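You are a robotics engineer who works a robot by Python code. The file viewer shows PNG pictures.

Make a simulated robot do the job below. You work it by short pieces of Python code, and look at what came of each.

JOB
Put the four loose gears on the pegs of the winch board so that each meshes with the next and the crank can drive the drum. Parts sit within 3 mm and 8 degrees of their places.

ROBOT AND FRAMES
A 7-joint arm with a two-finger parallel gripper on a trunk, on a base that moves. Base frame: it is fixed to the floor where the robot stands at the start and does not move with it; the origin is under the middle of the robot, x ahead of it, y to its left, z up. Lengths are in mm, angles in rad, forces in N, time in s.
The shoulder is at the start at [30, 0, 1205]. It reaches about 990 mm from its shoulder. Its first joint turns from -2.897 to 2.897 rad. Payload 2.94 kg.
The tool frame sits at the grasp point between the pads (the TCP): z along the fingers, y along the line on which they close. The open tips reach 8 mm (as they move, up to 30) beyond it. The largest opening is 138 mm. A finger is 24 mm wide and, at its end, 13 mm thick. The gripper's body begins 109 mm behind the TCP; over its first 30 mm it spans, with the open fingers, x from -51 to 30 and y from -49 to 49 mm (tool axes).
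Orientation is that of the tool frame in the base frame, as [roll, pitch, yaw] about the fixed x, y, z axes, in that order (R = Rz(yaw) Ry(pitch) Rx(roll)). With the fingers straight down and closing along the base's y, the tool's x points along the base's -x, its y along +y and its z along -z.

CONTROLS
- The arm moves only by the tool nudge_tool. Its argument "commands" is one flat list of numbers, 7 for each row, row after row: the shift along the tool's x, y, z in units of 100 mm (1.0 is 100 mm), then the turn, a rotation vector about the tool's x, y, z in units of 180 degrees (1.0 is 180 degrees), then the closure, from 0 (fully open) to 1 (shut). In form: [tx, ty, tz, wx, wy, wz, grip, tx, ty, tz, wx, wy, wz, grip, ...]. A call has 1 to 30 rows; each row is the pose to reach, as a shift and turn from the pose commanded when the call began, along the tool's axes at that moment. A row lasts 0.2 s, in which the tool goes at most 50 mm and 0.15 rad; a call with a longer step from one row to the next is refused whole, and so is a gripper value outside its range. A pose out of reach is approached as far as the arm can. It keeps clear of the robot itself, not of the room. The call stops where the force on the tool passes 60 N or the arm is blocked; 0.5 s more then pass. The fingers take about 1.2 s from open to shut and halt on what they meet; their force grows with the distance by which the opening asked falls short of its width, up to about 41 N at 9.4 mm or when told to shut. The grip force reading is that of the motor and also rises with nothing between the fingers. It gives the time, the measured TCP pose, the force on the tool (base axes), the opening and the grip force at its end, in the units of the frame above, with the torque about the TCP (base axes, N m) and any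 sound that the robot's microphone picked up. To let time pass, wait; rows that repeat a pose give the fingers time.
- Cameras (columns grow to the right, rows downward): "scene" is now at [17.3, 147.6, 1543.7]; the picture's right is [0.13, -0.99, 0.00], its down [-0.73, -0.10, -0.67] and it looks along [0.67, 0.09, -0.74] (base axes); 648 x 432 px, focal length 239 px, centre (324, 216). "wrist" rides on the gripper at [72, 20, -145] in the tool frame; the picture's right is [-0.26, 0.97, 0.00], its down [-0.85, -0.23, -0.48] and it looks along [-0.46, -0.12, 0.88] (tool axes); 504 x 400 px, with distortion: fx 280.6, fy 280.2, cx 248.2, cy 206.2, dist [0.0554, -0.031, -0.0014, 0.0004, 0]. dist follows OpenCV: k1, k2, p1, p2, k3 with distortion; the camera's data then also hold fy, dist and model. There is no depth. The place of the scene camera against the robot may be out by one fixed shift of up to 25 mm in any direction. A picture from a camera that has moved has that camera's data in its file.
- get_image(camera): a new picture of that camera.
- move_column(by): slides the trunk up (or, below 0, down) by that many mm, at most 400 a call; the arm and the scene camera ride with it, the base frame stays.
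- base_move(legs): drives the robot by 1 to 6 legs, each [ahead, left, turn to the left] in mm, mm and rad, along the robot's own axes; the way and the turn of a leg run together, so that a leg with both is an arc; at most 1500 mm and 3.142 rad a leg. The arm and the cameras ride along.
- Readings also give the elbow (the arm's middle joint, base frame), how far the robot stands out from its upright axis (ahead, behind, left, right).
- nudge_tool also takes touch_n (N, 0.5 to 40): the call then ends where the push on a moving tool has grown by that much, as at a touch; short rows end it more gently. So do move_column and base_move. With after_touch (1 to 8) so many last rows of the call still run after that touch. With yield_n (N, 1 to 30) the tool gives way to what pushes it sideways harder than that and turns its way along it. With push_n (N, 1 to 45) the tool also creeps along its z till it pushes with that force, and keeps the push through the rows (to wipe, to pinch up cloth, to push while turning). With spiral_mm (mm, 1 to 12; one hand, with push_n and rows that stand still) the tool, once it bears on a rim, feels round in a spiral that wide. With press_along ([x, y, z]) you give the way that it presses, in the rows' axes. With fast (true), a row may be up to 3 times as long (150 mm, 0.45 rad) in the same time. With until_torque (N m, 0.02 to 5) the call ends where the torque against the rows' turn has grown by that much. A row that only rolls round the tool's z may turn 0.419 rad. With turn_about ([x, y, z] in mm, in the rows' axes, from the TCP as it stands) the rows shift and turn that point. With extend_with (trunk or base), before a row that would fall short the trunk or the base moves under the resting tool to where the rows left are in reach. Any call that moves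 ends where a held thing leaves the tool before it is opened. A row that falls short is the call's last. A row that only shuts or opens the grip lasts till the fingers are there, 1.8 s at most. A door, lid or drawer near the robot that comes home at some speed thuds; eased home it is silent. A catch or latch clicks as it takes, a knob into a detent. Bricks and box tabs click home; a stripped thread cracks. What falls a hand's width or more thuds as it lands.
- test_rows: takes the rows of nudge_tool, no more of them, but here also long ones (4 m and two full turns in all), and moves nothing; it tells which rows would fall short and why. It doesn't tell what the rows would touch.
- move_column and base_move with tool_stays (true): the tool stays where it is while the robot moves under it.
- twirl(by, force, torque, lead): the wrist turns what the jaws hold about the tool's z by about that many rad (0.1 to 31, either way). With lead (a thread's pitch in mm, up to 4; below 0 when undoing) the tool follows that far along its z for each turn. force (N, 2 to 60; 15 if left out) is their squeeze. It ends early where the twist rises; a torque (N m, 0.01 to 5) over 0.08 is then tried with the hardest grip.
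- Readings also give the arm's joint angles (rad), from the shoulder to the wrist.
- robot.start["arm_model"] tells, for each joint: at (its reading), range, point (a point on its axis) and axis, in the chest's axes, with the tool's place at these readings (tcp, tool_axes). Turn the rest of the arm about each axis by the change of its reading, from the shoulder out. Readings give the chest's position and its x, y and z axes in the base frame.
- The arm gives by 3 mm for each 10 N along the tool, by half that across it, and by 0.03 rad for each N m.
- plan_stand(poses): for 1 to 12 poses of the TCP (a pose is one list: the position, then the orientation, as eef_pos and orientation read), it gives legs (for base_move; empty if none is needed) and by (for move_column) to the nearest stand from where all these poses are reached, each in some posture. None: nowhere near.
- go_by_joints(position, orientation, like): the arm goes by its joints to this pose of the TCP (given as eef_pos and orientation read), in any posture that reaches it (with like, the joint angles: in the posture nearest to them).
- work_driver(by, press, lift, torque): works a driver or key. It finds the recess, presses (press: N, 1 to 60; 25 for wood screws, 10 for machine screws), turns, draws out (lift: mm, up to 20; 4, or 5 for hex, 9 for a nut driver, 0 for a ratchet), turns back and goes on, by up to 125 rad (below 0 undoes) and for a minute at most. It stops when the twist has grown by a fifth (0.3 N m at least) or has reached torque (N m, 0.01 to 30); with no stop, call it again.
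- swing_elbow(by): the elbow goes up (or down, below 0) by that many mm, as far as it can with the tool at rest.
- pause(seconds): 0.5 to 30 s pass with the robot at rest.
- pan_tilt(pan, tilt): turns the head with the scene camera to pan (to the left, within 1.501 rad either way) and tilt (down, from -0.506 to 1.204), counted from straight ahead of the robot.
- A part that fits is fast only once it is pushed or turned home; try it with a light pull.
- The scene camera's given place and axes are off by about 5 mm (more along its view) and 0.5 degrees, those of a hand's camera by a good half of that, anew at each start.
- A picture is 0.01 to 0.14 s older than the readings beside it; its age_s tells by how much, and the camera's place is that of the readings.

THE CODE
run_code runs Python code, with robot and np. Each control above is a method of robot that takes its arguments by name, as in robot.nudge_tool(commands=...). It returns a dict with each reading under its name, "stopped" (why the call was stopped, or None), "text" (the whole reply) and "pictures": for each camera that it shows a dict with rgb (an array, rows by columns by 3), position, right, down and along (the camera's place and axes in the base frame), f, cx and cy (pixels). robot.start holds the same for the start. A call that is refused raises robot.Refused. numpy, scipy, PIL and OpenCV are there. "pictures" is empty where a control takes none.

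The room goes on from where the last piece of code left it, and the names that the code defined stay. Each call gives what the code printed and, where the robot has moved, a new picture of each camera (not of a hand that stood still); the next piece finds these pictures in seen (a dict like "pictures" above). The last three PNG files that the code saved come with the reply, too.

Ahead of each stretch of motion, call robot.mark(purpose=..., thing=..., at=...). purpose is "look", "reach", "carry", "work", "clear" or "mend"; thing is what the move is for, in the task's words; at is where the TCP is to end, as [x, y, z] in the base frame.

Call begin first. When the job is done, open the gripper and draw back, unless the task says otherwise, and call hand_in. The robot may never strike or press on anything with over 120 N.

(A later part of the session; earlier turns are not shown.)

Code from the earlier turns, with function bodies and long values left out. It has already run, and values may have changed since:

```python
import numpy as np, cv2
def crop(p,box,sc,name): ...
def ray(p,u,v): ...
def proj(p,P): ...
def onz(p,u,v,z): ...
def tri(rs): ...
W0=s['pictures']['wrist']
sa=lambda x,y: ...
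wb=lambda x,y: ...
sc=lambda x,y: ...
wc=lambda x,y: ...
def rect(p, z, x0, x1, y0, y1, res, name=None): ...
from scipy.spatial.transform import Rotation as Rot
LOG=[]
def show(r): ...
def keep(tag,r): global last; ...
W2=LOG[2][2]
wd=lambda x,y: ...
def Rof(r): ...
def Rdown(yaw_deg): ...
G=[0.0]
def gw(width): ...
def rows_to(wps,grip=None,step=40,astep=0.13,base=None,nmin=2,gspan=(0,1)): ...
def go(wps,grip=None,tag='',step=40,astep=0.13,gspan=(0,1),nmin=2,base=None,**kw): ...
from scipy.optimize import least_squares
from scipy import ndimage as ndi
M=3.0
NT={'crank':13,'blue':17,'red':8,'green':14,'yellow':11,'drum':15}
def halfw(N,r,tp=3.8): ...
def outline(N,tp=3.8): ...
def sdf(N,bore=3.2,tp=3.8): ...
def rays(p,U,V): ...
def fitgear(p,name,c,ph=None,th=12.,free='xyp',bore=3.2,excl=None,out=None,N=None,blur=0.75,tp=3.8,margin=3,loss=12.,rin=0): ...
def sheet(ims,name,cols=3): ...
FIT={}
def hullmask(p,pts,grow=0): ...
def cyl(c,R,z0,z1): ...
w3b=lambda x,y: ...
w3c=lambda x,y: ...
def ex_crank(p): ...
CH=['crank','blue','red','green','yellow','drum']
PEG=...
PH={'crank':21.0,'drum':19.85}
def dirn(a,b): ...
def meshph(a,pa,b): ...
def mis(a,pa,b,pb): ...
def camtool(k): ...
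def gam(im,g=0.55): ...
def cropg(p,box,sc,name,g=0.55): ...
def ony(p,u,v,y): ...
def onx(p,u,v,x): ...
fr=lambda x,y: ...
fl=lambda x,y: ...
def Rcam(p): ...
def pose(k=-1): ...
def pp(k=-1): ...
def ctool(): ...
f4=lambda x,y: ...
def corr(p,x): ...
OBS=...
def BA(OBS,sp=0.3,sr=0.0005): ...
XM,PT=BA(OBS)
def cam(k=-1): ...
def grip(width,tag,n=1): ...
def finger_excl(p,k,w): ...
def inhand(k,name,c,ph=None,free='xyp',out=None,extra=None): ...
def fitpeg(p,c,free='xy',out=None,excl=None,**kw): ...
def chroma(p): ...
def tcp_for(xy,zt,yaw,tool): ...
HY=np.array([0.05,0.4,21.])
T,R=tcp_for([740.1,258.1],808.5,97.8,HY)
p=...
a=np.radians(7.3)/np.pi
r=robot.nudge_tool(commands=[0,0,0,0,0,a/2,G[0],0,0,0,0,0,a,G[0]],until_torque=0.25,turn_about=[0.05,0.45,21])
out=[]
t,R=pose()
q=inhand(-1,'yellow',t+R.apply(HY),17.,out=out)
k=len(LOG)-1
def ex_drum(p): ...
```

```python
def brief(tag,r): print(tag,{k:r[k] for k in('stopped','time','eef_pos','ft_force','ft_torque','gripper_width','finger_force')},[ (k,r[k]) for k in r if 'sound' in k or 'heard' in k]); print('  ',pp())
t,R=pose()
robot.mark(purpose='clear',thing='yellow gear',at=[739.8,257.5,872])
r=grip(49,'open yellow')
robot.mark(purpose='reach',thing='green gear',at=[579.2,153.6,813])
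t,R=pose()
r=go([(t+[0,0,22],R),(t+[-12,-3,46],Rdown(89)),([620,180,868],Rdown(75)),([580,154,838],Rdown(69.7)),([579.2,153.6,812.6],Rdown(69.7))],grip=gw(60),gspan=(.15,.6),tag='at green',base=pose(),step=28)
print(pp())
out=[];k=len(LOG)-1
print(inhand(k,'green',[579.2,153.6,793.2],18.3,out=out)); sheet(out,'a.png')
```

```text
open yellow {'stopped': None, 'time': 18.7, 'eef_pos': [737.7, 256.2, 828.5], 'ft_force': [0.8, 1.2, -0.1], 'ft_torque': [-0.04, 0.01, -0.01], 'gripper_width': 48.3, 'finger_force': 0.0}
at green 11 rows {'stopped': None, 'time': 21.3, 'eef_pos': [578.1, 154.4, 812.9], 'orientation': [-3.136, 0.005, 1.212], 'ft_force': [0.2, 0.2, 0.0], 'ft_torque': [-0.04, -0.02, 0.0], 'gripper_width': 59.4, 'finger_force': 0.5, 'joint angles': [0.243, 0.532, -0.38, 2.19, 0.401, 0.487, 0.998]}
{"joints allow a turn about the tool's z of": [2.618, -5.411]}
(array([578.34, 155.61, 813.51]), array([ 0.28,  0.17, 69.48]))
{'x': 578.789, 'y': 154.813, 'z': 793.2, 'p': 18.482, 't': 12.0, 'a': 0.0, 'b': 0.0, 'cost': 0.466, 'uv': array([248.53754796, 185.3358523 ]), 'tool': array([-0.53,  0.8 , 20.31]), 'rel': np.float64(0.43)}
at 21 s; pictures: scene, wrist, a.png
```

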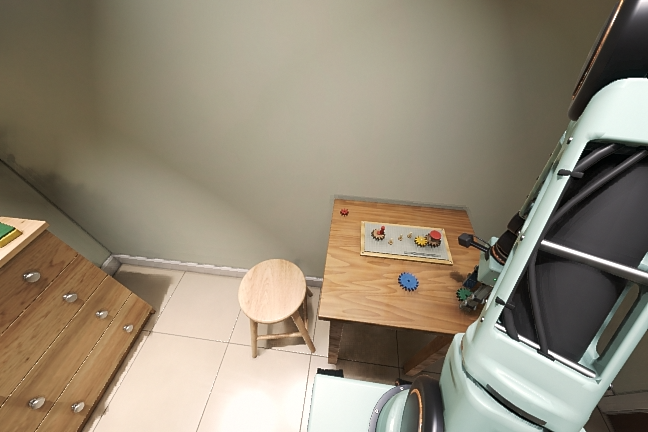

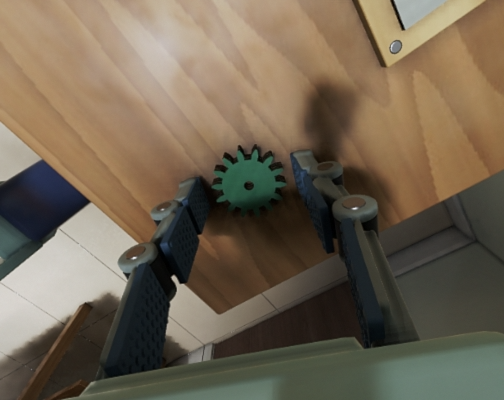

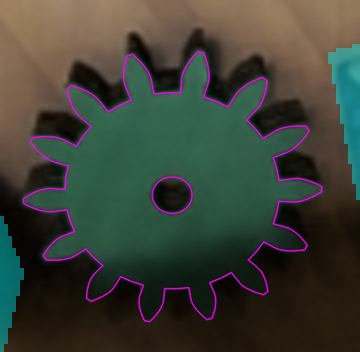

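```python
r=grip(41,'grip green')
k=len(LOG)-1; q=inhand(k,'green',[579,154.5,793.2],18.3); print(q)
HG=q['tool']; rel=(q['rel']+12)%25.714-12
print('from yellow',meshph('yellow',16.7,'green'))
assert 44<r['gripper_width']<49 and r['finger_force']>10
yaw=14.7-rel+2*360/14
T,R=tcp_for(PEG['green'],836,yaw,HG)
robot.mark(purpose='carry',thing='green gear',at=[float(T[0]),float(T[1]),830.5])
t,R0=pose()
r=go([(t+[3,2,25],R0),([640,195,866],Rdown(68)),(np.r_[T[:2]-[14,8],868],R),(T,R)],tag='hover green',base=pose(),step=32)
print(pp())
out=[]; t,R=pose(); k=len(LOG)-1
q=inhand(k,'green',t+R.apply(HG),14.7,out=out);print(q)
sheet(out,'a.png'); cropg(LOG[-1][2],(130,20,380,280),4,'b.png',.7)
```

```text
grip green {'stopped': None, 'time': 22.1, 'eef_pos': [578.3, 154.5, 813.2], 'ft_force': [-0.4, -0.1, -0.7], 'ft_torque': [0.02, 0.01, -0.03], 'gripper_width': 46.8, 'finger_force': 22.7}
{'x': 578.42, 'y': 155.142, 'z': 793.2, 'p': 18.169, 't': 12.0, 'a': 0.0, 'b': 0.0, 'cost': 0.48, 'uv': array([247.7137415 , 185.36323838]), 'tool': array([-0.54,  0.25, 20.6 ]), 'rel': np.float64(0.11)}
from yellow 15.485253077149245
hover green 10 rows {'stopped': None, 'time': 24.6, 'eef_pos': [763.8, 286.7, 855.9], 'orientation': [3.141, 0.002, 1.147], 'ft_force': [0.3, -0.4, -0.7], 'ft_torque': [0.03, -0.01, 0.0], 'gripper_width': 46.8, 'finger_force': 22.6, 'joint angles': [-0.159, 0.689, -0.419, 1.714, 0.361, 0.817, 1.571]}
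{"joints allow a turn about the tool's z of": [1.92, -5.585]}
(array([765.47, 287.75, 857.23]), array([-7.000e-02, -4.000e-02,  6.578e+01]))
{'x': 765.738, 'y': 287.537, 'z': 836.631, 'p': 14.546, 't': 12.0, 'a': 0.0, 'b': 0.0, 'cost': 1.041, 'uv': array([247.63285737, 184.73704614]), 'tool': array([-0.1 ,  0.31, 20.6 ]), 'rel': np.float64(0.2)}
at 25 s; pictures: scene, wrist, a.png, b.png
```

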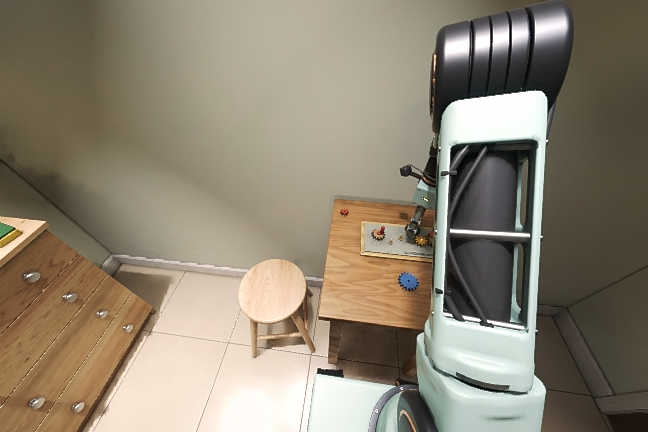

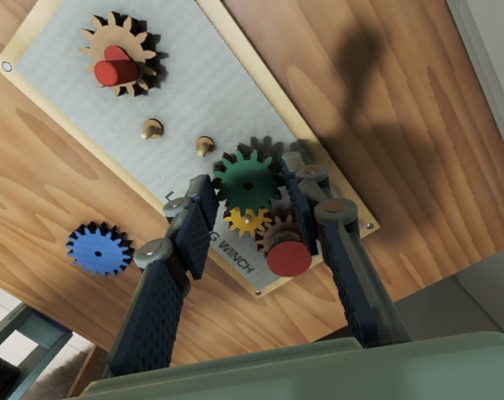

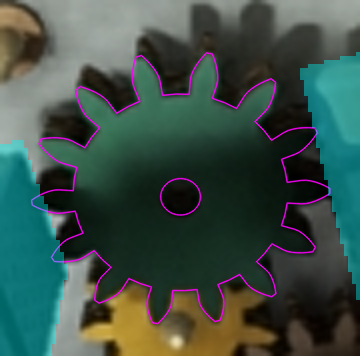

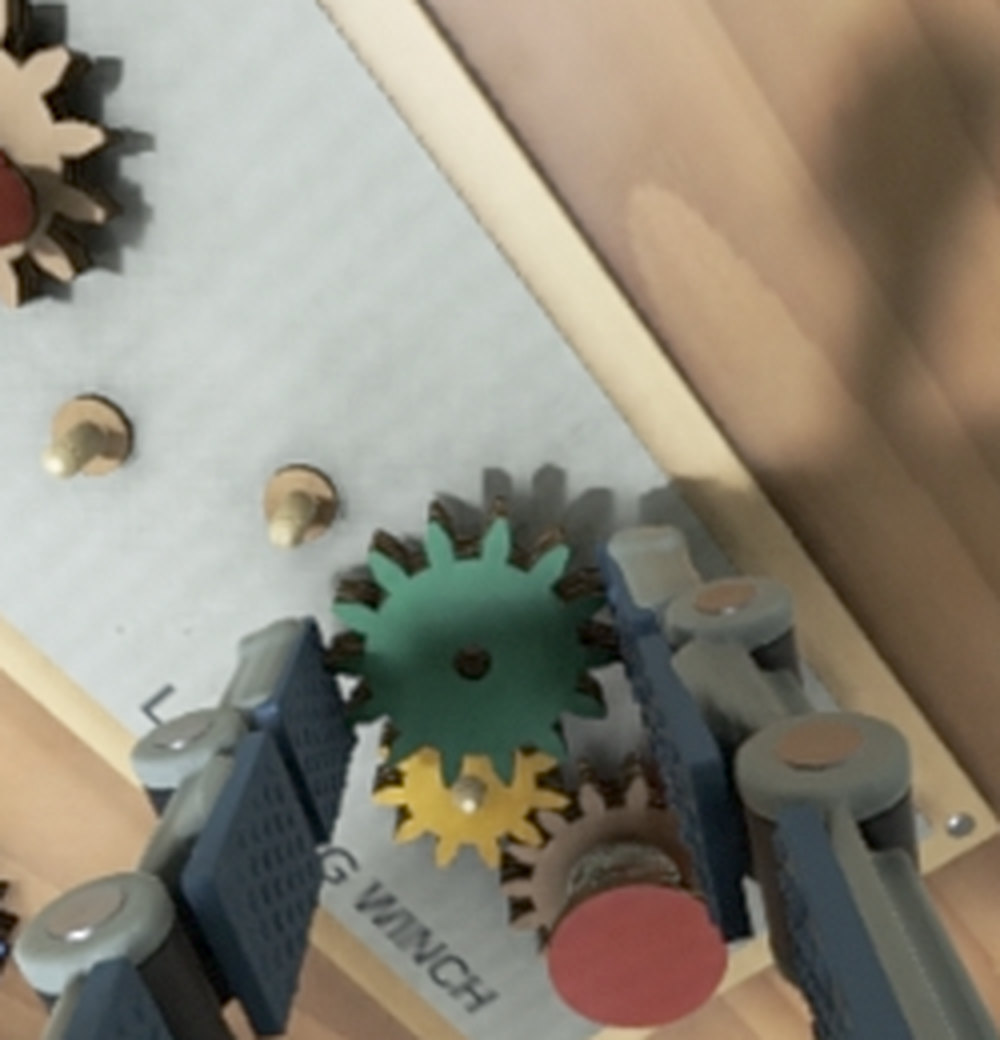

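```python
def deshade(p,name,q,excl=None,th=12.,bore=3.2,sig=3.5):
    """divide out smooth shadows, using a rendering of the fitted gear"""
    N=NT[name]; F=sdf(N,bore); H,W=p['rgb'].shape[:2]; U,V=np.meshgrid(np.arange(W),np.arange(H)); D=rays(p,U,V)
    Rm=Rot.from_euler('z',np.radians(q['p'])).as_matrix(); oo=(p['position']-[q['x'],q['y'],q['z']])@Rm; DD=D@Rm
    t=-oo[2]/DD[...,2]; d=ndi.map_coordinates(F,[(oo[1]+DD[...,1]*t)/0.05+800,(oo[0]+DD[...,0]*t)/0.05+800],order=1,mode='nearest')
    w=(d<-0.9).astype(float)
    if excl is not None: w*=~excl
    L=p['rgb'].astype(float).sum(2); mean=(L*w).sum()/w.sum()
    g=(ndi.gaussian_filter(L*w,sig)+1e-4*mean)/(ndi.gaussian_filter(w,sig)+1e-4)/mean
    return {**p,'rgb':np.clip(p['rgb']/np.clip(g,.3,2)[...,None],0,255).astype(np.uint8)}
def fit2(p,name,c,ph,excl=None,out=None,bore=3.2,free='xyp'):
    q=fitgear(p,name,c,ph,excl=excl,bore=bore,free='xyp')
    return fitgear(deshade(p,name,q,excl,bore=bore),name,[q['x'],q['y'],q['z']],q['p'],excl=excl,bore=bore,out=out,free=free)
def ex_crank(p): return hullmask(p,cyl((750.5,382.2),6,810,843),1)|hullmask(p,np.vstack([cyl(PEG['crank'],6.5,810,813),cyl((750.5,382.2),6.5,810,813)]),1)
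def ex_gear(p,name,c): return hullmask(p,cyl(c,M*(NT[name]/2+1)+.3,c[2]-12,c[2]))
def fex(k): return finger_excl(cam(k),k,LOG[k][1]['gripper_width'])
pegfit=lambda k,n,**kw:fitpeg(chroma(cam(k)),PEG[n],z=797.8,R=6.7,h=3,H=15.5,T=19.5,**kw)
print([(i,l[0]) for i,l in enumerate(LOG)])
out=[];O2=[o for o in OBS if o[0] not in('p1','p2','crank','drum')]
O2+=[(n,7,FIT[n,7]['uv'],.15) for n in('blue','green')]
for k,ns in {0:CH[1:5],1:['blue'],3:CH[1:5],7:CH[1:4],8:CH[1:4],9:CH[1:4],13:CH[1:3]}.items():
    for n in ns:
        e=fex(k)|(ex_gear(cam(k),'green',[765.7,287.5,836.6]) if k==13 else False)|hullmask(cam(k),cyl(PEG['drum'],25.5,798,810))
        q=pegfit(k,n,excl=e,out=out if k==13 else None); O2.append(('peg'+n,k,q['uv'],.25))
for k in (1,2,3,13):
    q=fit2(cam(k),'crank',np.r_[PEG['crank'],809.8],21.2,excl=ex_crank(cam(k)),bore=0,out=out if k>2 else None); print('crank',k,q); O2.append(('crank',k,q['uv'],.2))
for k,ph in((3,20),(8,20),(9,23),(13,23)):
    e=ex_drum(cam(k))|fex(k)|(hullmask(cam(k),cyl(PEG['yellow'],19.5,809,810)) if k>3 else hullmask(cam(k),cyl(PEG['yellow'],3.5,797,818),1))
    q=fit2(cam(k),'drum',np.r_[PEG['drum'],809.8],ph,excl=e,bore=0,out=out if k==13 else None); print('drum',k,q); O2.append(('drum',k,q['uv'],.4))
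for k,ph in((8,24),(9,16.7),(13,16.7)):
    e=fex(k)|hullmask(cam(k),cyl(PEG['yellow'],4,809,818),1)|(ex_gear(cam(k),'green',[765.7,287.5,836.6]) if k==13 else False)
    q=fit2(cam(k),'yellow',np.r_[PEG['yellow'],809.8],ph,excl=e,bore=0,out=out if k==13 else None); print('yellow',k,q); O2.append(('seatyellow',k,q['uv'],.35))
q=fit2(cam(13),'blue',PT['blue'],16.1); O2.append(('blue',13,q['uv'],.15))
t,R=pose(13); qg=fit2(cam(13),'green',t+R.apply(HG),14.5,excl=fex(13),out=out); print(qg)
sheet(out,'a.png',4)
def BA2(OBS,sp=0.6,sr=0.0008):
    names=sorted({o[0] for o in OBS}); ks=sorted({o[1] for o in OBS})
    P0=np.array([PT0[nm] for nm in names]); nn=3*len(names)
    def res(x):
        P=P0+x[6:6+nn].reshape(-1,3); E=x[6+nn:].reshape(-1,6); D=dict(zip(names,P))
        cams={k:corr(LOG[k][2],(x[:6]+E[i])*[1,1,1,.001,.001,.001]) for i,k in enumerate(ks)}
        r=[(proj(cams[k],D[n])[0]-uv)/sg for n,k,uv,sg in OBS]; ex=[]
        for grp in ([D[n][2] for n in('blue','green','yellow','red')],[D[n][2] for n in names if n[:3]=='peg'],[D[n][2] for n in names if n[:4]=='seat' or n in('crank','drum')]):
            ex+=list((np.array(grp)-np.mean(grp))/0.1)
        ex.append((D['crank'][2]-D['pegred'][2]-12)/1.)
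        for n in names:
            if n[:4]=='seat': ex+=list((D[n]-D['peg'+n[4:]])[:2]/.2)
        return np.r_[np.concatenate(r),x[:3]/2.5,x[3:6]/5,(E[:,:3]/sp).ravel(),(E[:,3:]/sr/1000).ravel(),ex]
    so=least_squares(res,np.zeros(6+nn+6*len(ks)),loss='soft_l1'); x=so.x
    print('mount',x[:6].round(2),'rms',np.sqrt(np.mean(so.fun[:2*len(OBS)]**2)).round(2))
    E=x[6+nn:].reshape(-1,6)
    return x[:6]*[1,1,1,.001,.001,.001],dict(zip(names,P0+x[6:6+nn].reshape(-1,3))),{k:(x[:6]+E[i])*[1,1,1,.001,.001,.001] for i,k in enumerate(ks)}
PT0={**PT,**{'peg'+n:np.r_[PEG[n],797.8] for n in CH[1:5]},**{'seat'+n:np.r_[PEG[n],809.8] for n in CH[1:5]}}
XM2,PT2,XV=BA2(O2)
for n,v in PT2.items(): print(n,v.round(2))
for k,v in XV.items(): print(k,(Rcam(LOG[k][2]).apply(v[:3]-XM2[:3])).round(2),((v[3:]-XM2[3:])*1000).round(2))
c13=corr(LOG[13][2],XV[13]); print('green in hand',onz(c13,247.7,185.3,836.6),onz(c13,*qg['uv'],836.6))
```

```text
[(0, 'start'), (1, 'base'), (2, 'col'), (3, 'board1'), (4, 'pre yellow'), (5, 'at yellow'), (6, 'grip yellow'), (7, 'hover yellow'), (8, 'seat yellow'), (9, 'turn yellow'), (10, 'open yellow'), (11, 'at green'), (12, 'grip green'), (13, 'hover green')]
crank 1 {'x': 750.643, 'y': 390.885, 'z': 809.8, 'p': 21.706, 't': 12.0, 'a': 0.0, 'b': 0.0, 'cost': 0.617, 'uv': array([187.77746337, 215.24008765])}
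crank 2 {'x': 750.611, 'y': 390.767, 'z': 809.8, 'p': 20.899, 't': 12.0, 'a': 0.0, 'b': 0.0, 'cost': 0.724, 'uv': array([168.87313498, 264.44930753])}
crank 3 {'x': 750.203, 'y': 391.109, 'z': 809.8, 'p': 21.141, 't': 12.0, 'a': 0.0, 'b': 0.0, 'cost': 0.591, 'uv': array([323.78142523,  71.23010432])}
crank 13 {'x': 750.901, 'y': 391.573, 'z': 809.8, 'p': 21.01, 't': 12.0, 'a': 0.0, 'b': 0.0, 'cost': 0.987, 'uv': array([117.76981263,  56.5874461 ])}
drum 3 {'x': 750.087, 'y': 219.003, 'z': 809.8, 'p': 20.059, 't': 12.0, 'a': 0.0, 'b': 0.0, 'cost': 0.69, 'uv': array([317.22962094, 256.94328299])}
drum 8 {'x': 749.466, 'y': 218.615, 'z': 809.8, 'p': 19.744, 't': 12.0, 'a': 0.0, 'b': 0.0, 'cost': 0.09, 'uv': array([268.63265058, 231.89694025])}
drum 9 {'x': 750.238, 'y': 218.7, 'z': 809.8, 'p': 22.622, 't': 12.0, 'a': 0.0, 'b': 0.0, 'cost': 0.132, 'uv': array([274.69720771, 229.17713088])}
drum 13 {'x': 750.063, 'y': 219.017, 'z': 809.8, 'p': 22.904, 't': 12.0, 'a': 0.0, 'b': 0.0, 'cost': 0.317, 'uv': array([285.10616055, 240.70697989])}
yellow 8 {'x': 739.427, 'y': 256.999, 'z': 809.8, 'p': 24.026, 't': 12.0, 'a': 0.0, 'b': 0.0, 'cost': 0.649, 'uv': array([247.8502221 , 184.19921118])}
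yellow 9 {'x': 740.38, 'y': 257.207, 'z': 809.8, 'p': 16.749, 't': 12.0, 'a': 0.0, 'b': 0.0, 'cost': 0.779, 'uv': array([247.80079192, 184.13893711])}
yellow 13 {'x': 740.104, 'y': 257.281, 'z': 809.8, 'p': 16.606, 't': 12.0, 'a': 0.0, 'b': 0.0, 'cost': 0.633, 'uv': array([246.7744087 , 216.65696094])}
{'x': 765.589, 'y': 287.437, 'z': 836.631, 'p': 14.33, 't': 12.0, 'a': 0.0, 'b': 0.0, 'cost': 0.724, 'uv': array([247.55226512, 184.98121119])}
mount [-0.25  1.16  0.44  2.46  2.62 -2.47] rms 0.37
blue [603.53 305.47 793.55]
crank [750.69 390.8  810.48]
cranktop [751.01 381.85 842.47]
drum [750.04 219.11 810.5 ]
drumtop [750.66 218.96 833.12]
green [579.37 153.27 793.55]
pegblue [729.51 350.48 798.81]
peggreen [763.68 287.72 798.81]
pegred [749.84 318.32 798.81]
pegyellow [740.19 257.52 798.8 ]
red [851.04 507.61 793.55]
scrBR [810.95 171.98 790.01]
scrFR [684.32 171.36 789.68]
seatyellow [740.15 257.35 810.52]
yellow [727.44 109.93 793.54]
0 [-0.02  0.05  0.41] [-0.22  0.04  0.3 ]
1 [ 0.13 -0.11  0.01] [-0.13 -0.11 -0.01]
2 [-0.1  -0.07  0.32] [ 0.06 -0.17 -0.3 ]
3 [ 0.27  0.09 -0.15] [0.31 0.11 1.11]
4 [-0.13  0.16  0.22] [ 0.05 -0.09 -0.16]
7 [ 0.01 -0.47 -0.11] [-0.18  0.03  0.06]
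8 [0.52 0.55 0.11] [0.15 0.02 0.2 ]
9 [-0.45 -0.13 -0.74] [ 0.02 -0.01 -0.24]
13 [-0.27 -0.14 -0.28] [ 0.    0.26 -0.78]
green in hand [765.20353766 286.66929801 836.6       ] [765.27184292 286.90311524 836.6       ]
at 25 s; pictures: a.png
```

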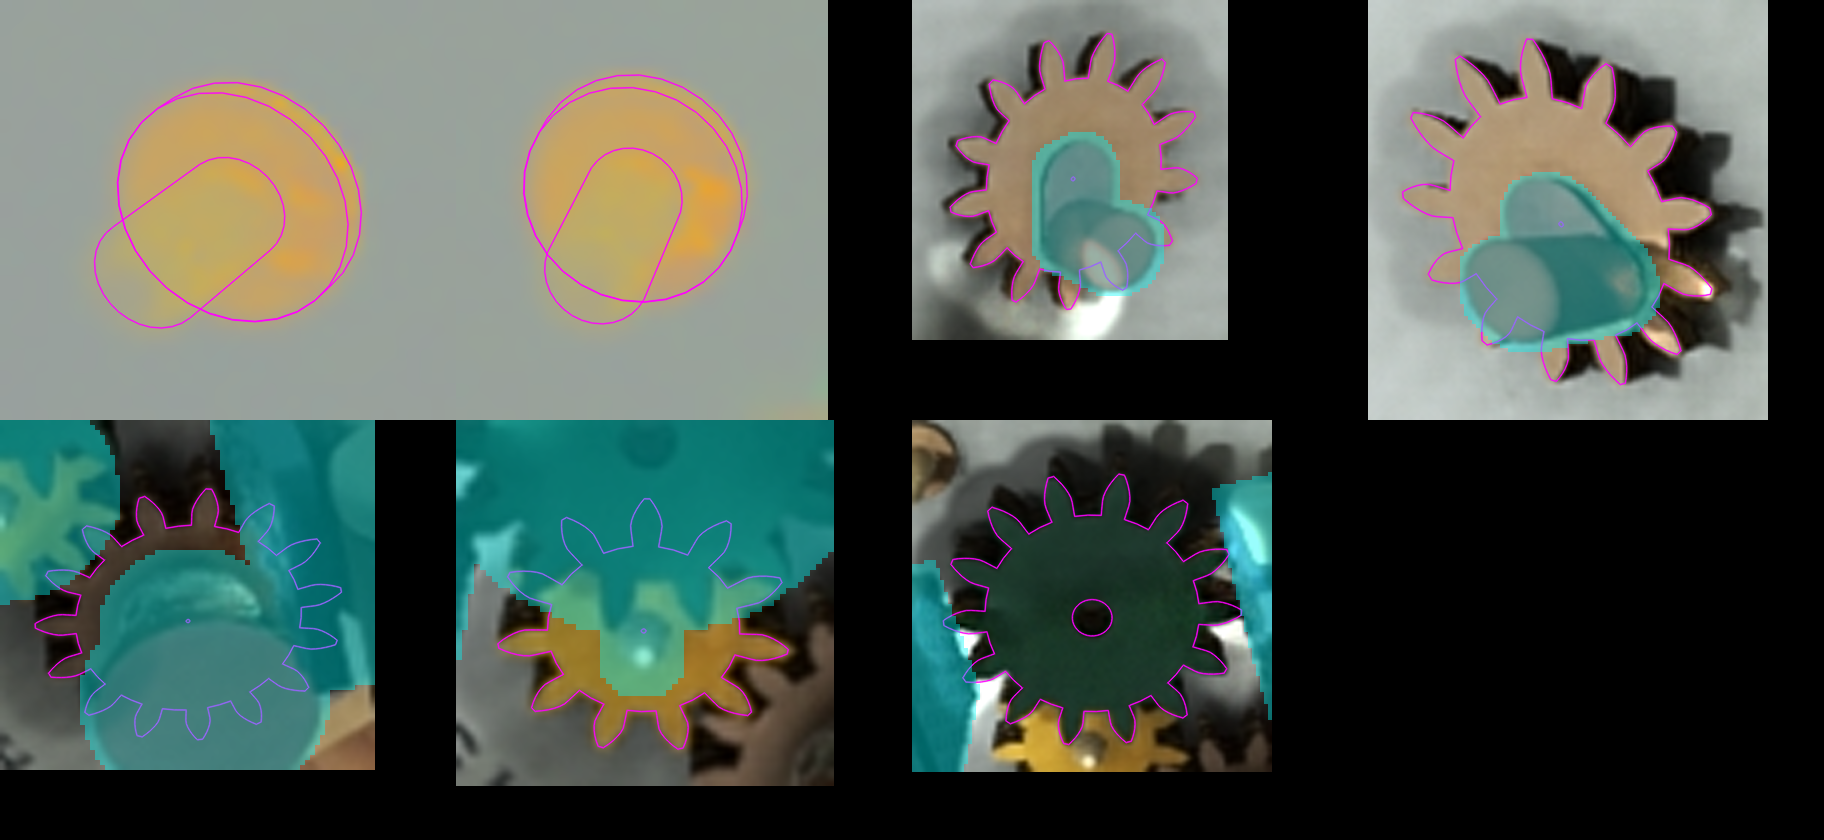

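```python
XM=XM2
PEG.update({n:PT2['peg'+n][:2] for n in CH[1:5]}); PEG.update(crank=PT2['crank'][:2],drum=PT2['drum'][:2])
ZS=810.5; ZL=793.55; PH.update(crank=21.1,drum=22.8,yellow=16.65)
p=PH['crank']
for a,b in zip(CH,CH[1:]): p=meshph(a,p,b); print('from crank',b,round(p,1))
print('from yellow',meshph('yellow',PH['yellow'],'green'))
def seat(name,gpos,dyaw,tag,touch=7,over=1.3):
    """gpos: registered place of the held gear's top centre; moves it over the peg and down"""
    t,R=pose(); g=R.inv().apply(gpos-t); yaw=R.as_euler('xyz',degrees=True)[2]+dyaw
    T,R2=tcp_for(PEG[name],ZS-over,yaw,g)
    robot.mark(purpose='carry',thing=name+' gear',at=[float(x) for x in T])
    r=go([(np.r_[T[:2],t[2]-4],R2),(T,R2)],tag=tag,base=(t,R),step=4,touch_n=touch); print(pp()); return r
r=seat('green',np.array([765.3,286.9,836.7]),0.2,'seat green')
out=[]; t,R=pose(); k=len(LOG)-1
q=fit2(cam(k),'green',t+R.apply(HG),14.5,excl=fex(k)|hullmask(cam(k),cyl(PEG['green'],4,809,818),1),bore=0,out=out);print(q)
sheet(out,'a.png'); cropg(LOG[-1][2],(130,60,380,300),4,'b.png',.6)
```

```text
from crank blue 9.1
from crank red 2.9
from crank green 10.9
from crank yellow 22.8
from crank drum 20.2
from yellow 15.698773181738936
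seat green 8 rows {'stopped': None, 'time': 26.5, 'eef_pos': [762.0, 287.2, 830.1], 'orientation': [3.139, -0.001, 1.151], 'ft_force': [1.3, 1.4, 2.5], 'ft_torque': [0.04, -0.03, 0.03], 'gripper_width': 46.8, 'finger_force': 22.3, 'joint angles': [-0.145, 0.728, -0.398, 1.731, 0.384, 0.757, 1.55]}
{"joints allow a turn about the tool's z of": [1.92, -5.585]}
(array([762.87, 288.63, 830.75]), array([-0.23, -0.13, 66.01]))
{'x': 763.154, 'y': 287.78, 'z': 810.151, 'p': 14.543, 't': 12.0, 'a': 0.0, 'b': 0.0, 'cost': 0.58, 'uv': array([247.91623911, 184.85662721])}
at 26 s; pictures: scene, wrist, a.png, b.png
```

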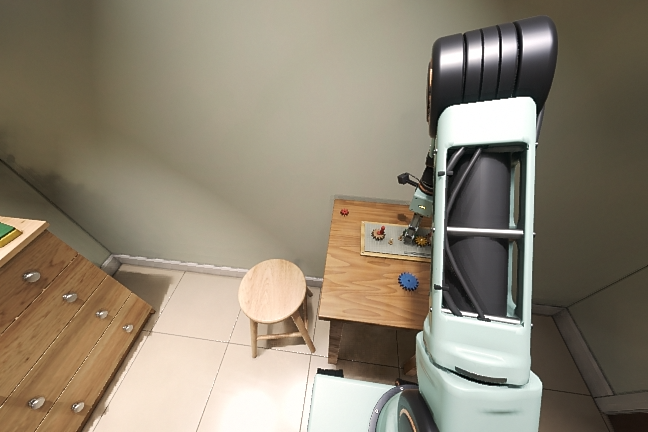

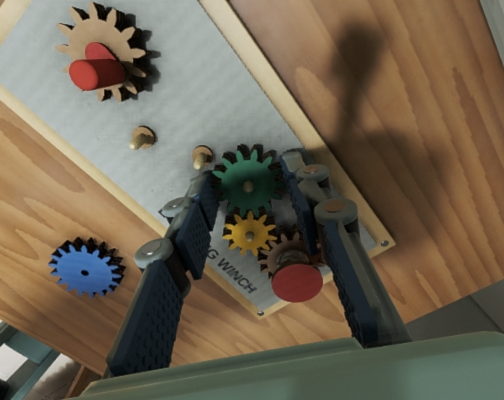

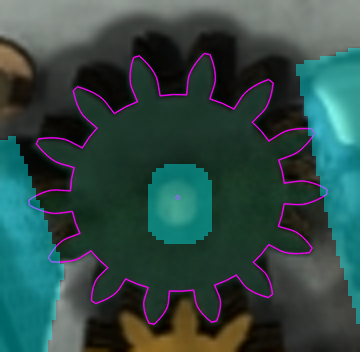

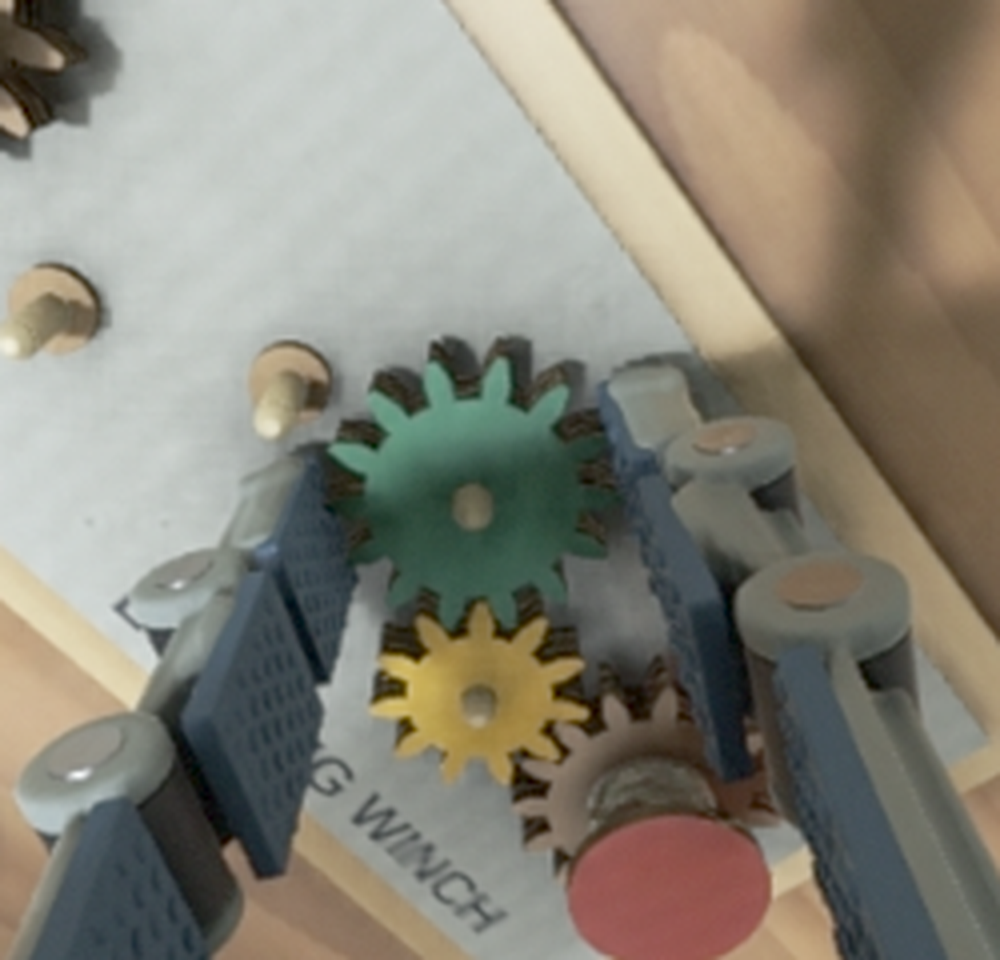

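```python
crop(W2,(270,90,504,200),5,'a.png'); crop(W0,(100,180,240,260),7,'b.png')
print('red from green',meshph('green',14.5,'red'))
for k in (1,2):
    q=fit2(cam(k),'red',PT2['red'],5.3); print(q)
```

```text
red from green 41.50956917370807
{'x': 850.822, 'y': 507.83, 'z': 793.549, 'p': 5.667, 't': 12.0, 'a': 0.0, 'b': 0.0, 'cost': 0.279, 'uv': array([271.72410315, 243.11918348])}
{'x': 851.018, 'y': 507.654, 'z': 793.549, 'p': 4.901, 't': 12.0, 'a': 0.0, 'b': 0.0, 'cost': 0.368, 'uv': array([277.98971118, 294.14922264])}
at 26 s; pictures: a.png, b.png
```

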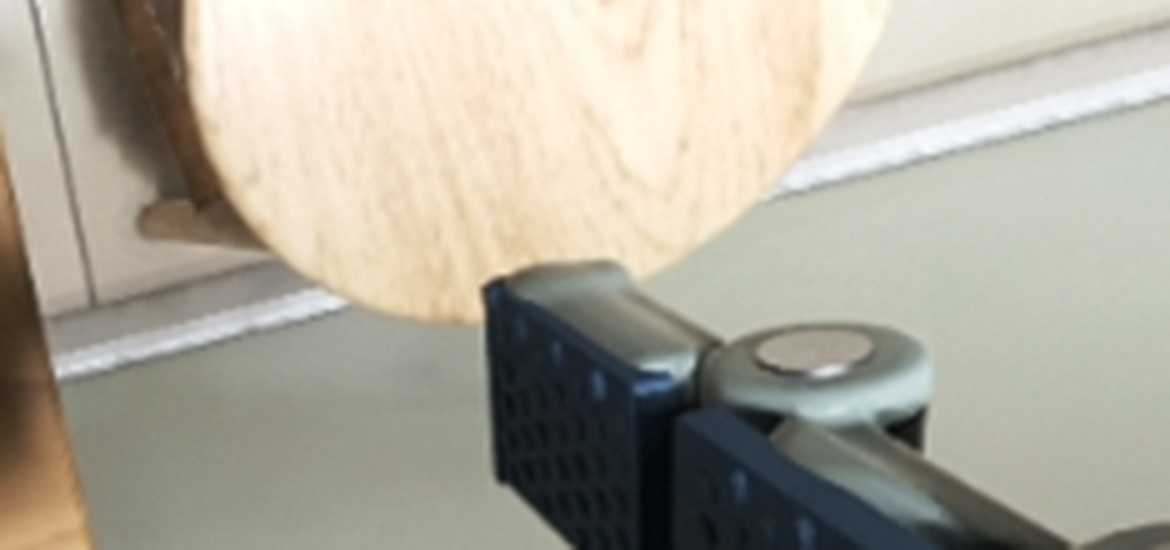

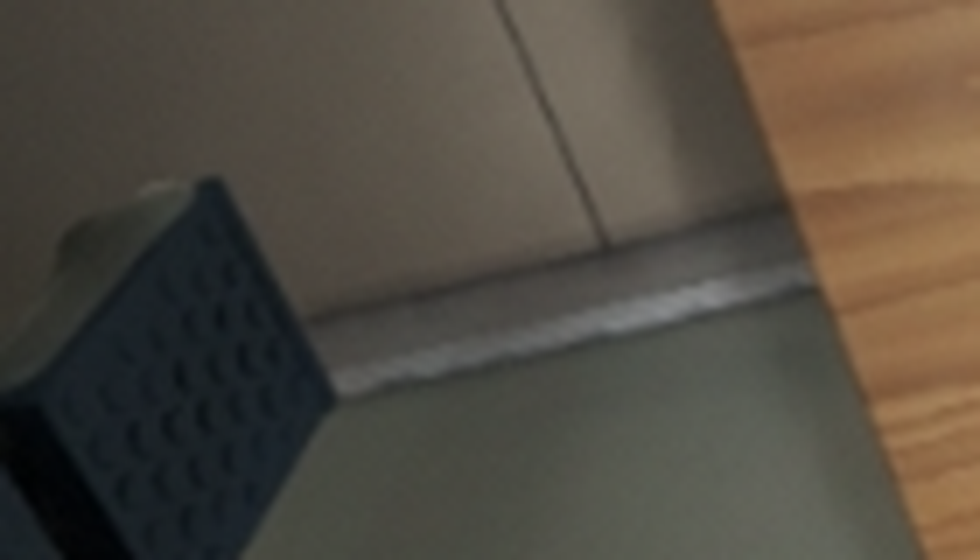

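```python
a_=lambda x,y:(x/5+270-.5,y/5+90-.5)
b0=onz(cam(2),*a_(95,303),0); print(b0, onz(cam(0),607/7+99.5,248/7+179.5,0))
tf=onx(cam(2),*a_(110,348),b0[0]); print(tf, onz(cam(2),*a_(115,368),tf[2]))
RG=Rdown(117.8); TG=np.r_[PT2['red'][:2],813.3]+RG.apply([2.5,0,0]); print(TG)
t,R=pose()
WP=[(t+[0,0,22],R),(t+[8,10,48],Rdown(72)),([815,400,890],Rdown(97)),(np.r_[TG[:2]-[3,10],850],Rdown(116)),(np.r_[TG[:2],830],RG),(TG,RG)]
rows=rows_to(WP,base=(t,R),step=28); print(len(rows),robot.test_rows(commands=[float(x) for x in rows.ravel()])['text'])
print((t+R.apply(rows[:,:3]*100)).round())
```

```text
[918.21283178 612.68726795   0.        ] [ 925.26813172 -296.47536108    0.        ]
[918.21283178 610.01016744 105.91277938] [934.05992348 610.76499244 105.91277938]
[849.87457641 509.82305647 813.3       ]
13 every row is in reach
[[763. 289. 844.]
 [767. 293. 871.]
 [775. 307. 882.]
 [784. 329. 886.]
 [796. 356. 888.]
 [808. 383. 890.]
 [818. 407. 890.]
 [827. 432. 885.]
 [835. 458. 876.]
 [842. 482. 864.]
 [847. 500. 850.]
 [850. 510. 827.]
 [850. 510. 813.]]
at 26 s; pictures: scene, wrist
```

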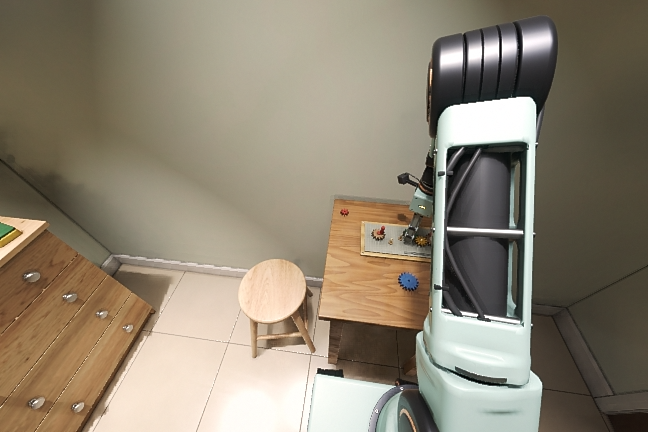

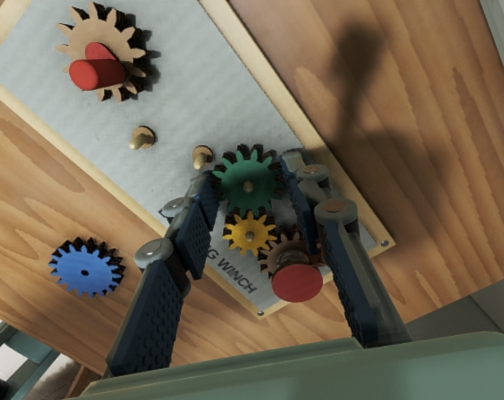

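```python
robot.mark(purpose='clear',thing='green gear',at=[765,292,870])
r=grip(56,'open green')
robot.mark(purpose='reach',thing='red gear',at=[float(x) for x in TG])
r=go(WP,grip=gw(42),gspan=(.25,.7),tag='at red',base=pose(),step=28); print(pp())
out=[];k=len(LOG)-1
print(inhand(k,'red',PT2['red'],5.3,out=out)); sheet(out,'a.png')
```

```text
open green {'stopped': None, 'time': 27.5, 'eef_pos': [762.1, 287.1, 830.1], 'ft_force': [-0.6, 0.5, 0.7], 'ft_torque': [0.0, 0.0, 0.03], 'gripper_width': 56.3, 'finger_force': 0.1}
at red 13 rows {'stopped': None, 'time': 30.6, 'eef_pos': [848.0, 507.6, 809.7], 'orientation': [-3.133, 0.002, 2.06], 'ft_force': [-0.4, -0.4, 0.3], 'ft_torque': [-0.02, -0.04, 0.0], 'gripper_width': 42.1, 'finger_force': 0.0, 'joint angles': [-0.347, 0.958, -0.187, 1.276, 0.185, 0.93, 1.211]}
{"joints allow a turn about the tool's z of": [2.094, -4.887]}
(array([847.62, 507.69, 809.48]), array([4.0000e-01, 1.0000e-01, 1.1812e+02]))
{'x': 851.0, 'y': 507.549, 'z': 793.549, 'p': 5.36, 't': 12.0, 'a': 0.0, 'b': 0.0, 'cost': 0.838, 'uv': array([252.15765891, 188.31487409]), 'tool': array([-1.68,  3.03, 15.91]), 'rel': np.float64(22.24)}
at 31 s; pictures: scene, wrist, a.png
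```

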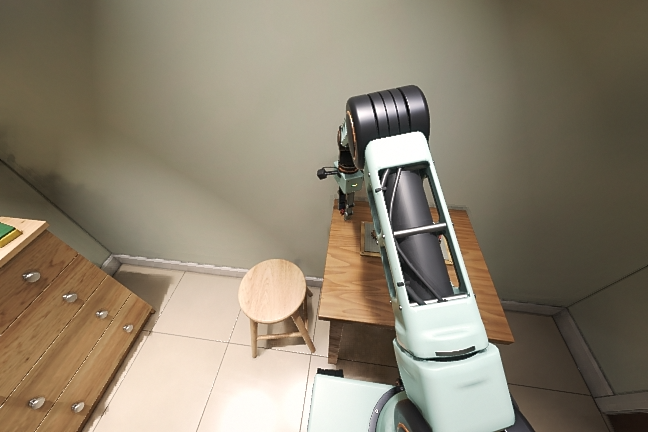

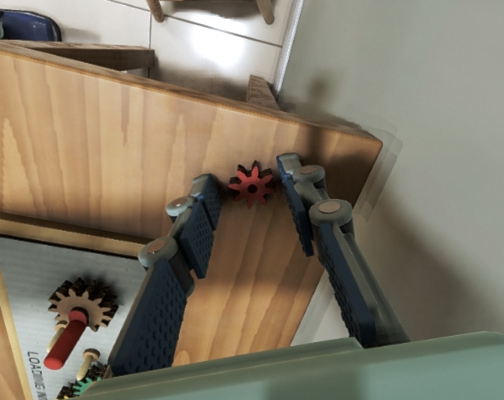

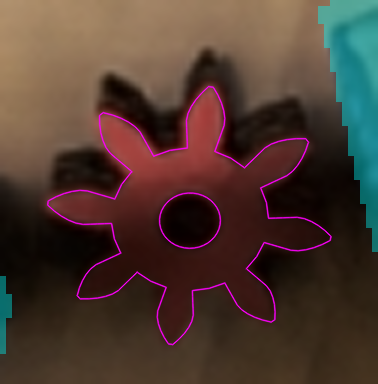

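```python
robot.mark(purpose='reach',thing='red gear',at=[849.8,509.7,812.8])
d=[0.008,0.027,-0.033,0,0,0]
r=robot.nudge_tool(commands=d+[G[0]]+d+[gw(36)]+d+[gw(22)]); G[0]=gw(22); keep('grip red',r); brief('grip red',r)
out=[];k=len(LOG)-1
q=inhand(k,'red',PT2['red'],5.3,out=out); print(q)
q2=fit2(cam(k),'red',[q['x'],q['y'],q['z']],q['p'],excl=fex(k),out=out);print(q2)
sheet(out,'a.png'); cropg(LOG[-1][2],(190,130,330,260),7,'b.png',.55)
```

```text
grip red {'stopped': None, 'time': 31.9, 'eef_pos': [849.6, 510.2, 812.2], 'ft_force': [-0.3, 1.3, -0.8], 'ft_torque': [0.01, -0.01, -0.01], 'gripper_width': 28.6, 'finger_force': 23.4} []
   (array([851.13, 508.65, 813.94]), array([  0.26,   0.19, 118.11]))
{'x': 852.277, 'y': 506.273, 'z': 793.549, 'p': 3.831, 't': 12.0, 'a': 0.0, 'b': 0.0, 'cost': 0.795, 'uv': array([247.86091603, 187.72988249]), 'tool': array([-2.57e+00, -2.00e-02,  2.04e+01]), 'rel': np.float64(20.72)}
{'x': 852.459, 'y': 506.471, 'z': 793.549, 'p': 5.01, 't': 12.0, 'a': 0.0, 'b': 0.0, 'cost': 0.589, 'uv': array([248.20380764, 187.51711627])}
at 32 s; pictures: scene, wrist, a.png, b.png
```

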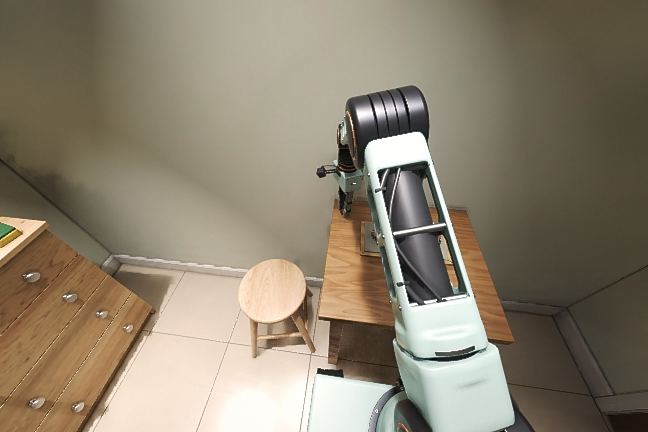

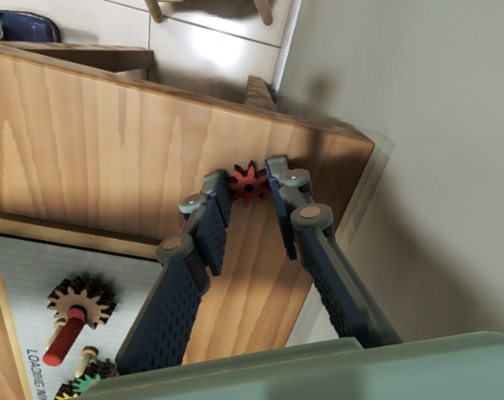

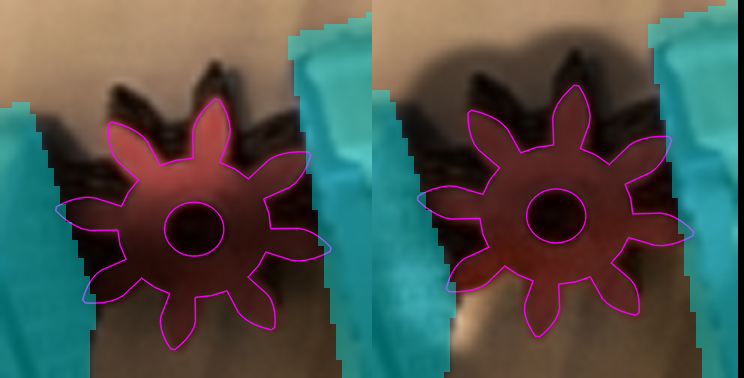

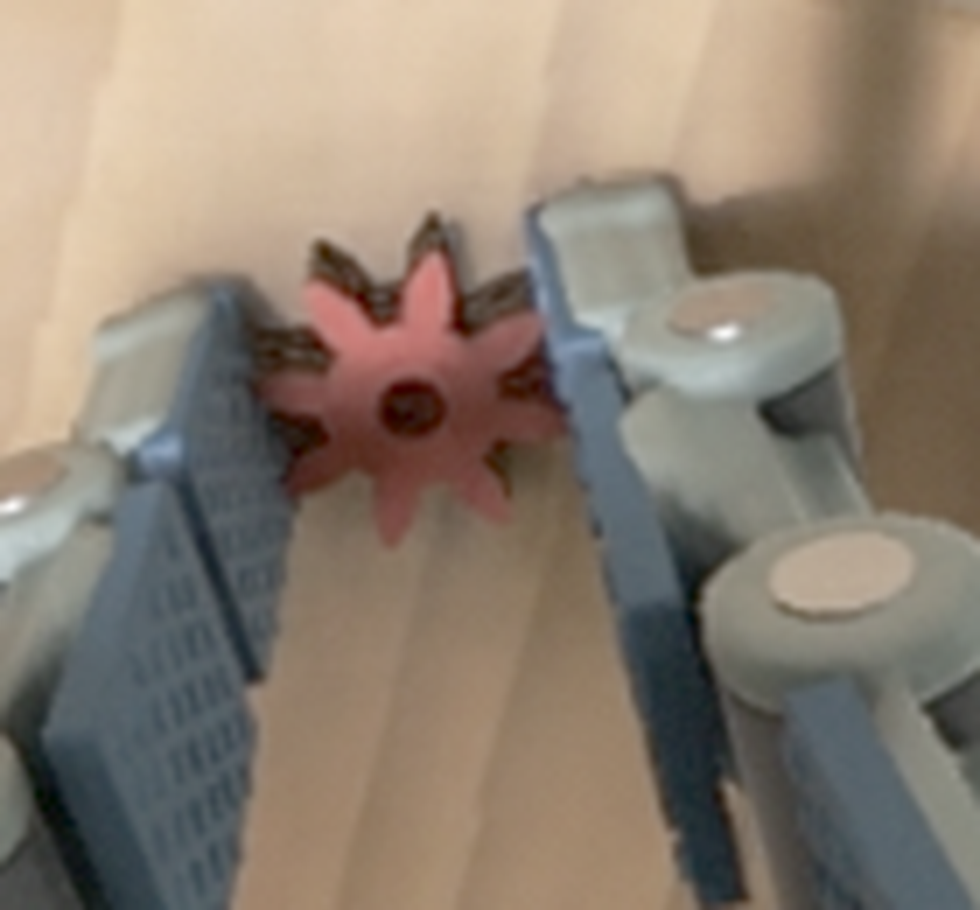

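```python
def on_toolz(uv,z): return onz(corr(ctool(),XM),*uv,z)
HR=on_toolz(q2['uv'],19.5); print(HR)
T,R=tcp_for(PEG['red'],836,110,HR)
robot.mark(purpose='carry',thing='red gear',at=[float(T[0]),float(T[1]),830.])
t,R0=pose()
r=go([(t+[-2,-3,28],R0),([818,450,880],Rdown(115)),([772,355,886],Rdown(111)),(np.r_[T[:2]+[2,3],872],R),(T,R)],tag='hover red',base=pose(),step=32)
print(pp()); cropg(LOG[-1][2],(130,20,380,280),4,'b.png',.6)
```

```text
[-2.08579779  0.34069138 19.5       ]
hover red 10 rows {'stopped': None, 'time': 34.4, 'eef_pos': [747.7, 321.7, 857.7], 'orientation': [-3.14, -0.004, 1.916], 'ft_force': [0.3, -0.5, -0.4], 'ft_torque': [0.0, -0.03, -0.01], 'gripper_width': 28.6, 'finger_force': 23.9, 'joint angles': [-0.105, 0.621, -0.248, 1.794, 0.213, 0.756, 0.972]}
{"joints allow a turn about the tool's z of": [2.618, -4.887]}
(array([746.15, 321.63, 855.81]), array([ 7.0000e-02, -1.7000e-01,  1.0993e+02]))
at 34 s; pictures: scene, wrist, b.png
```

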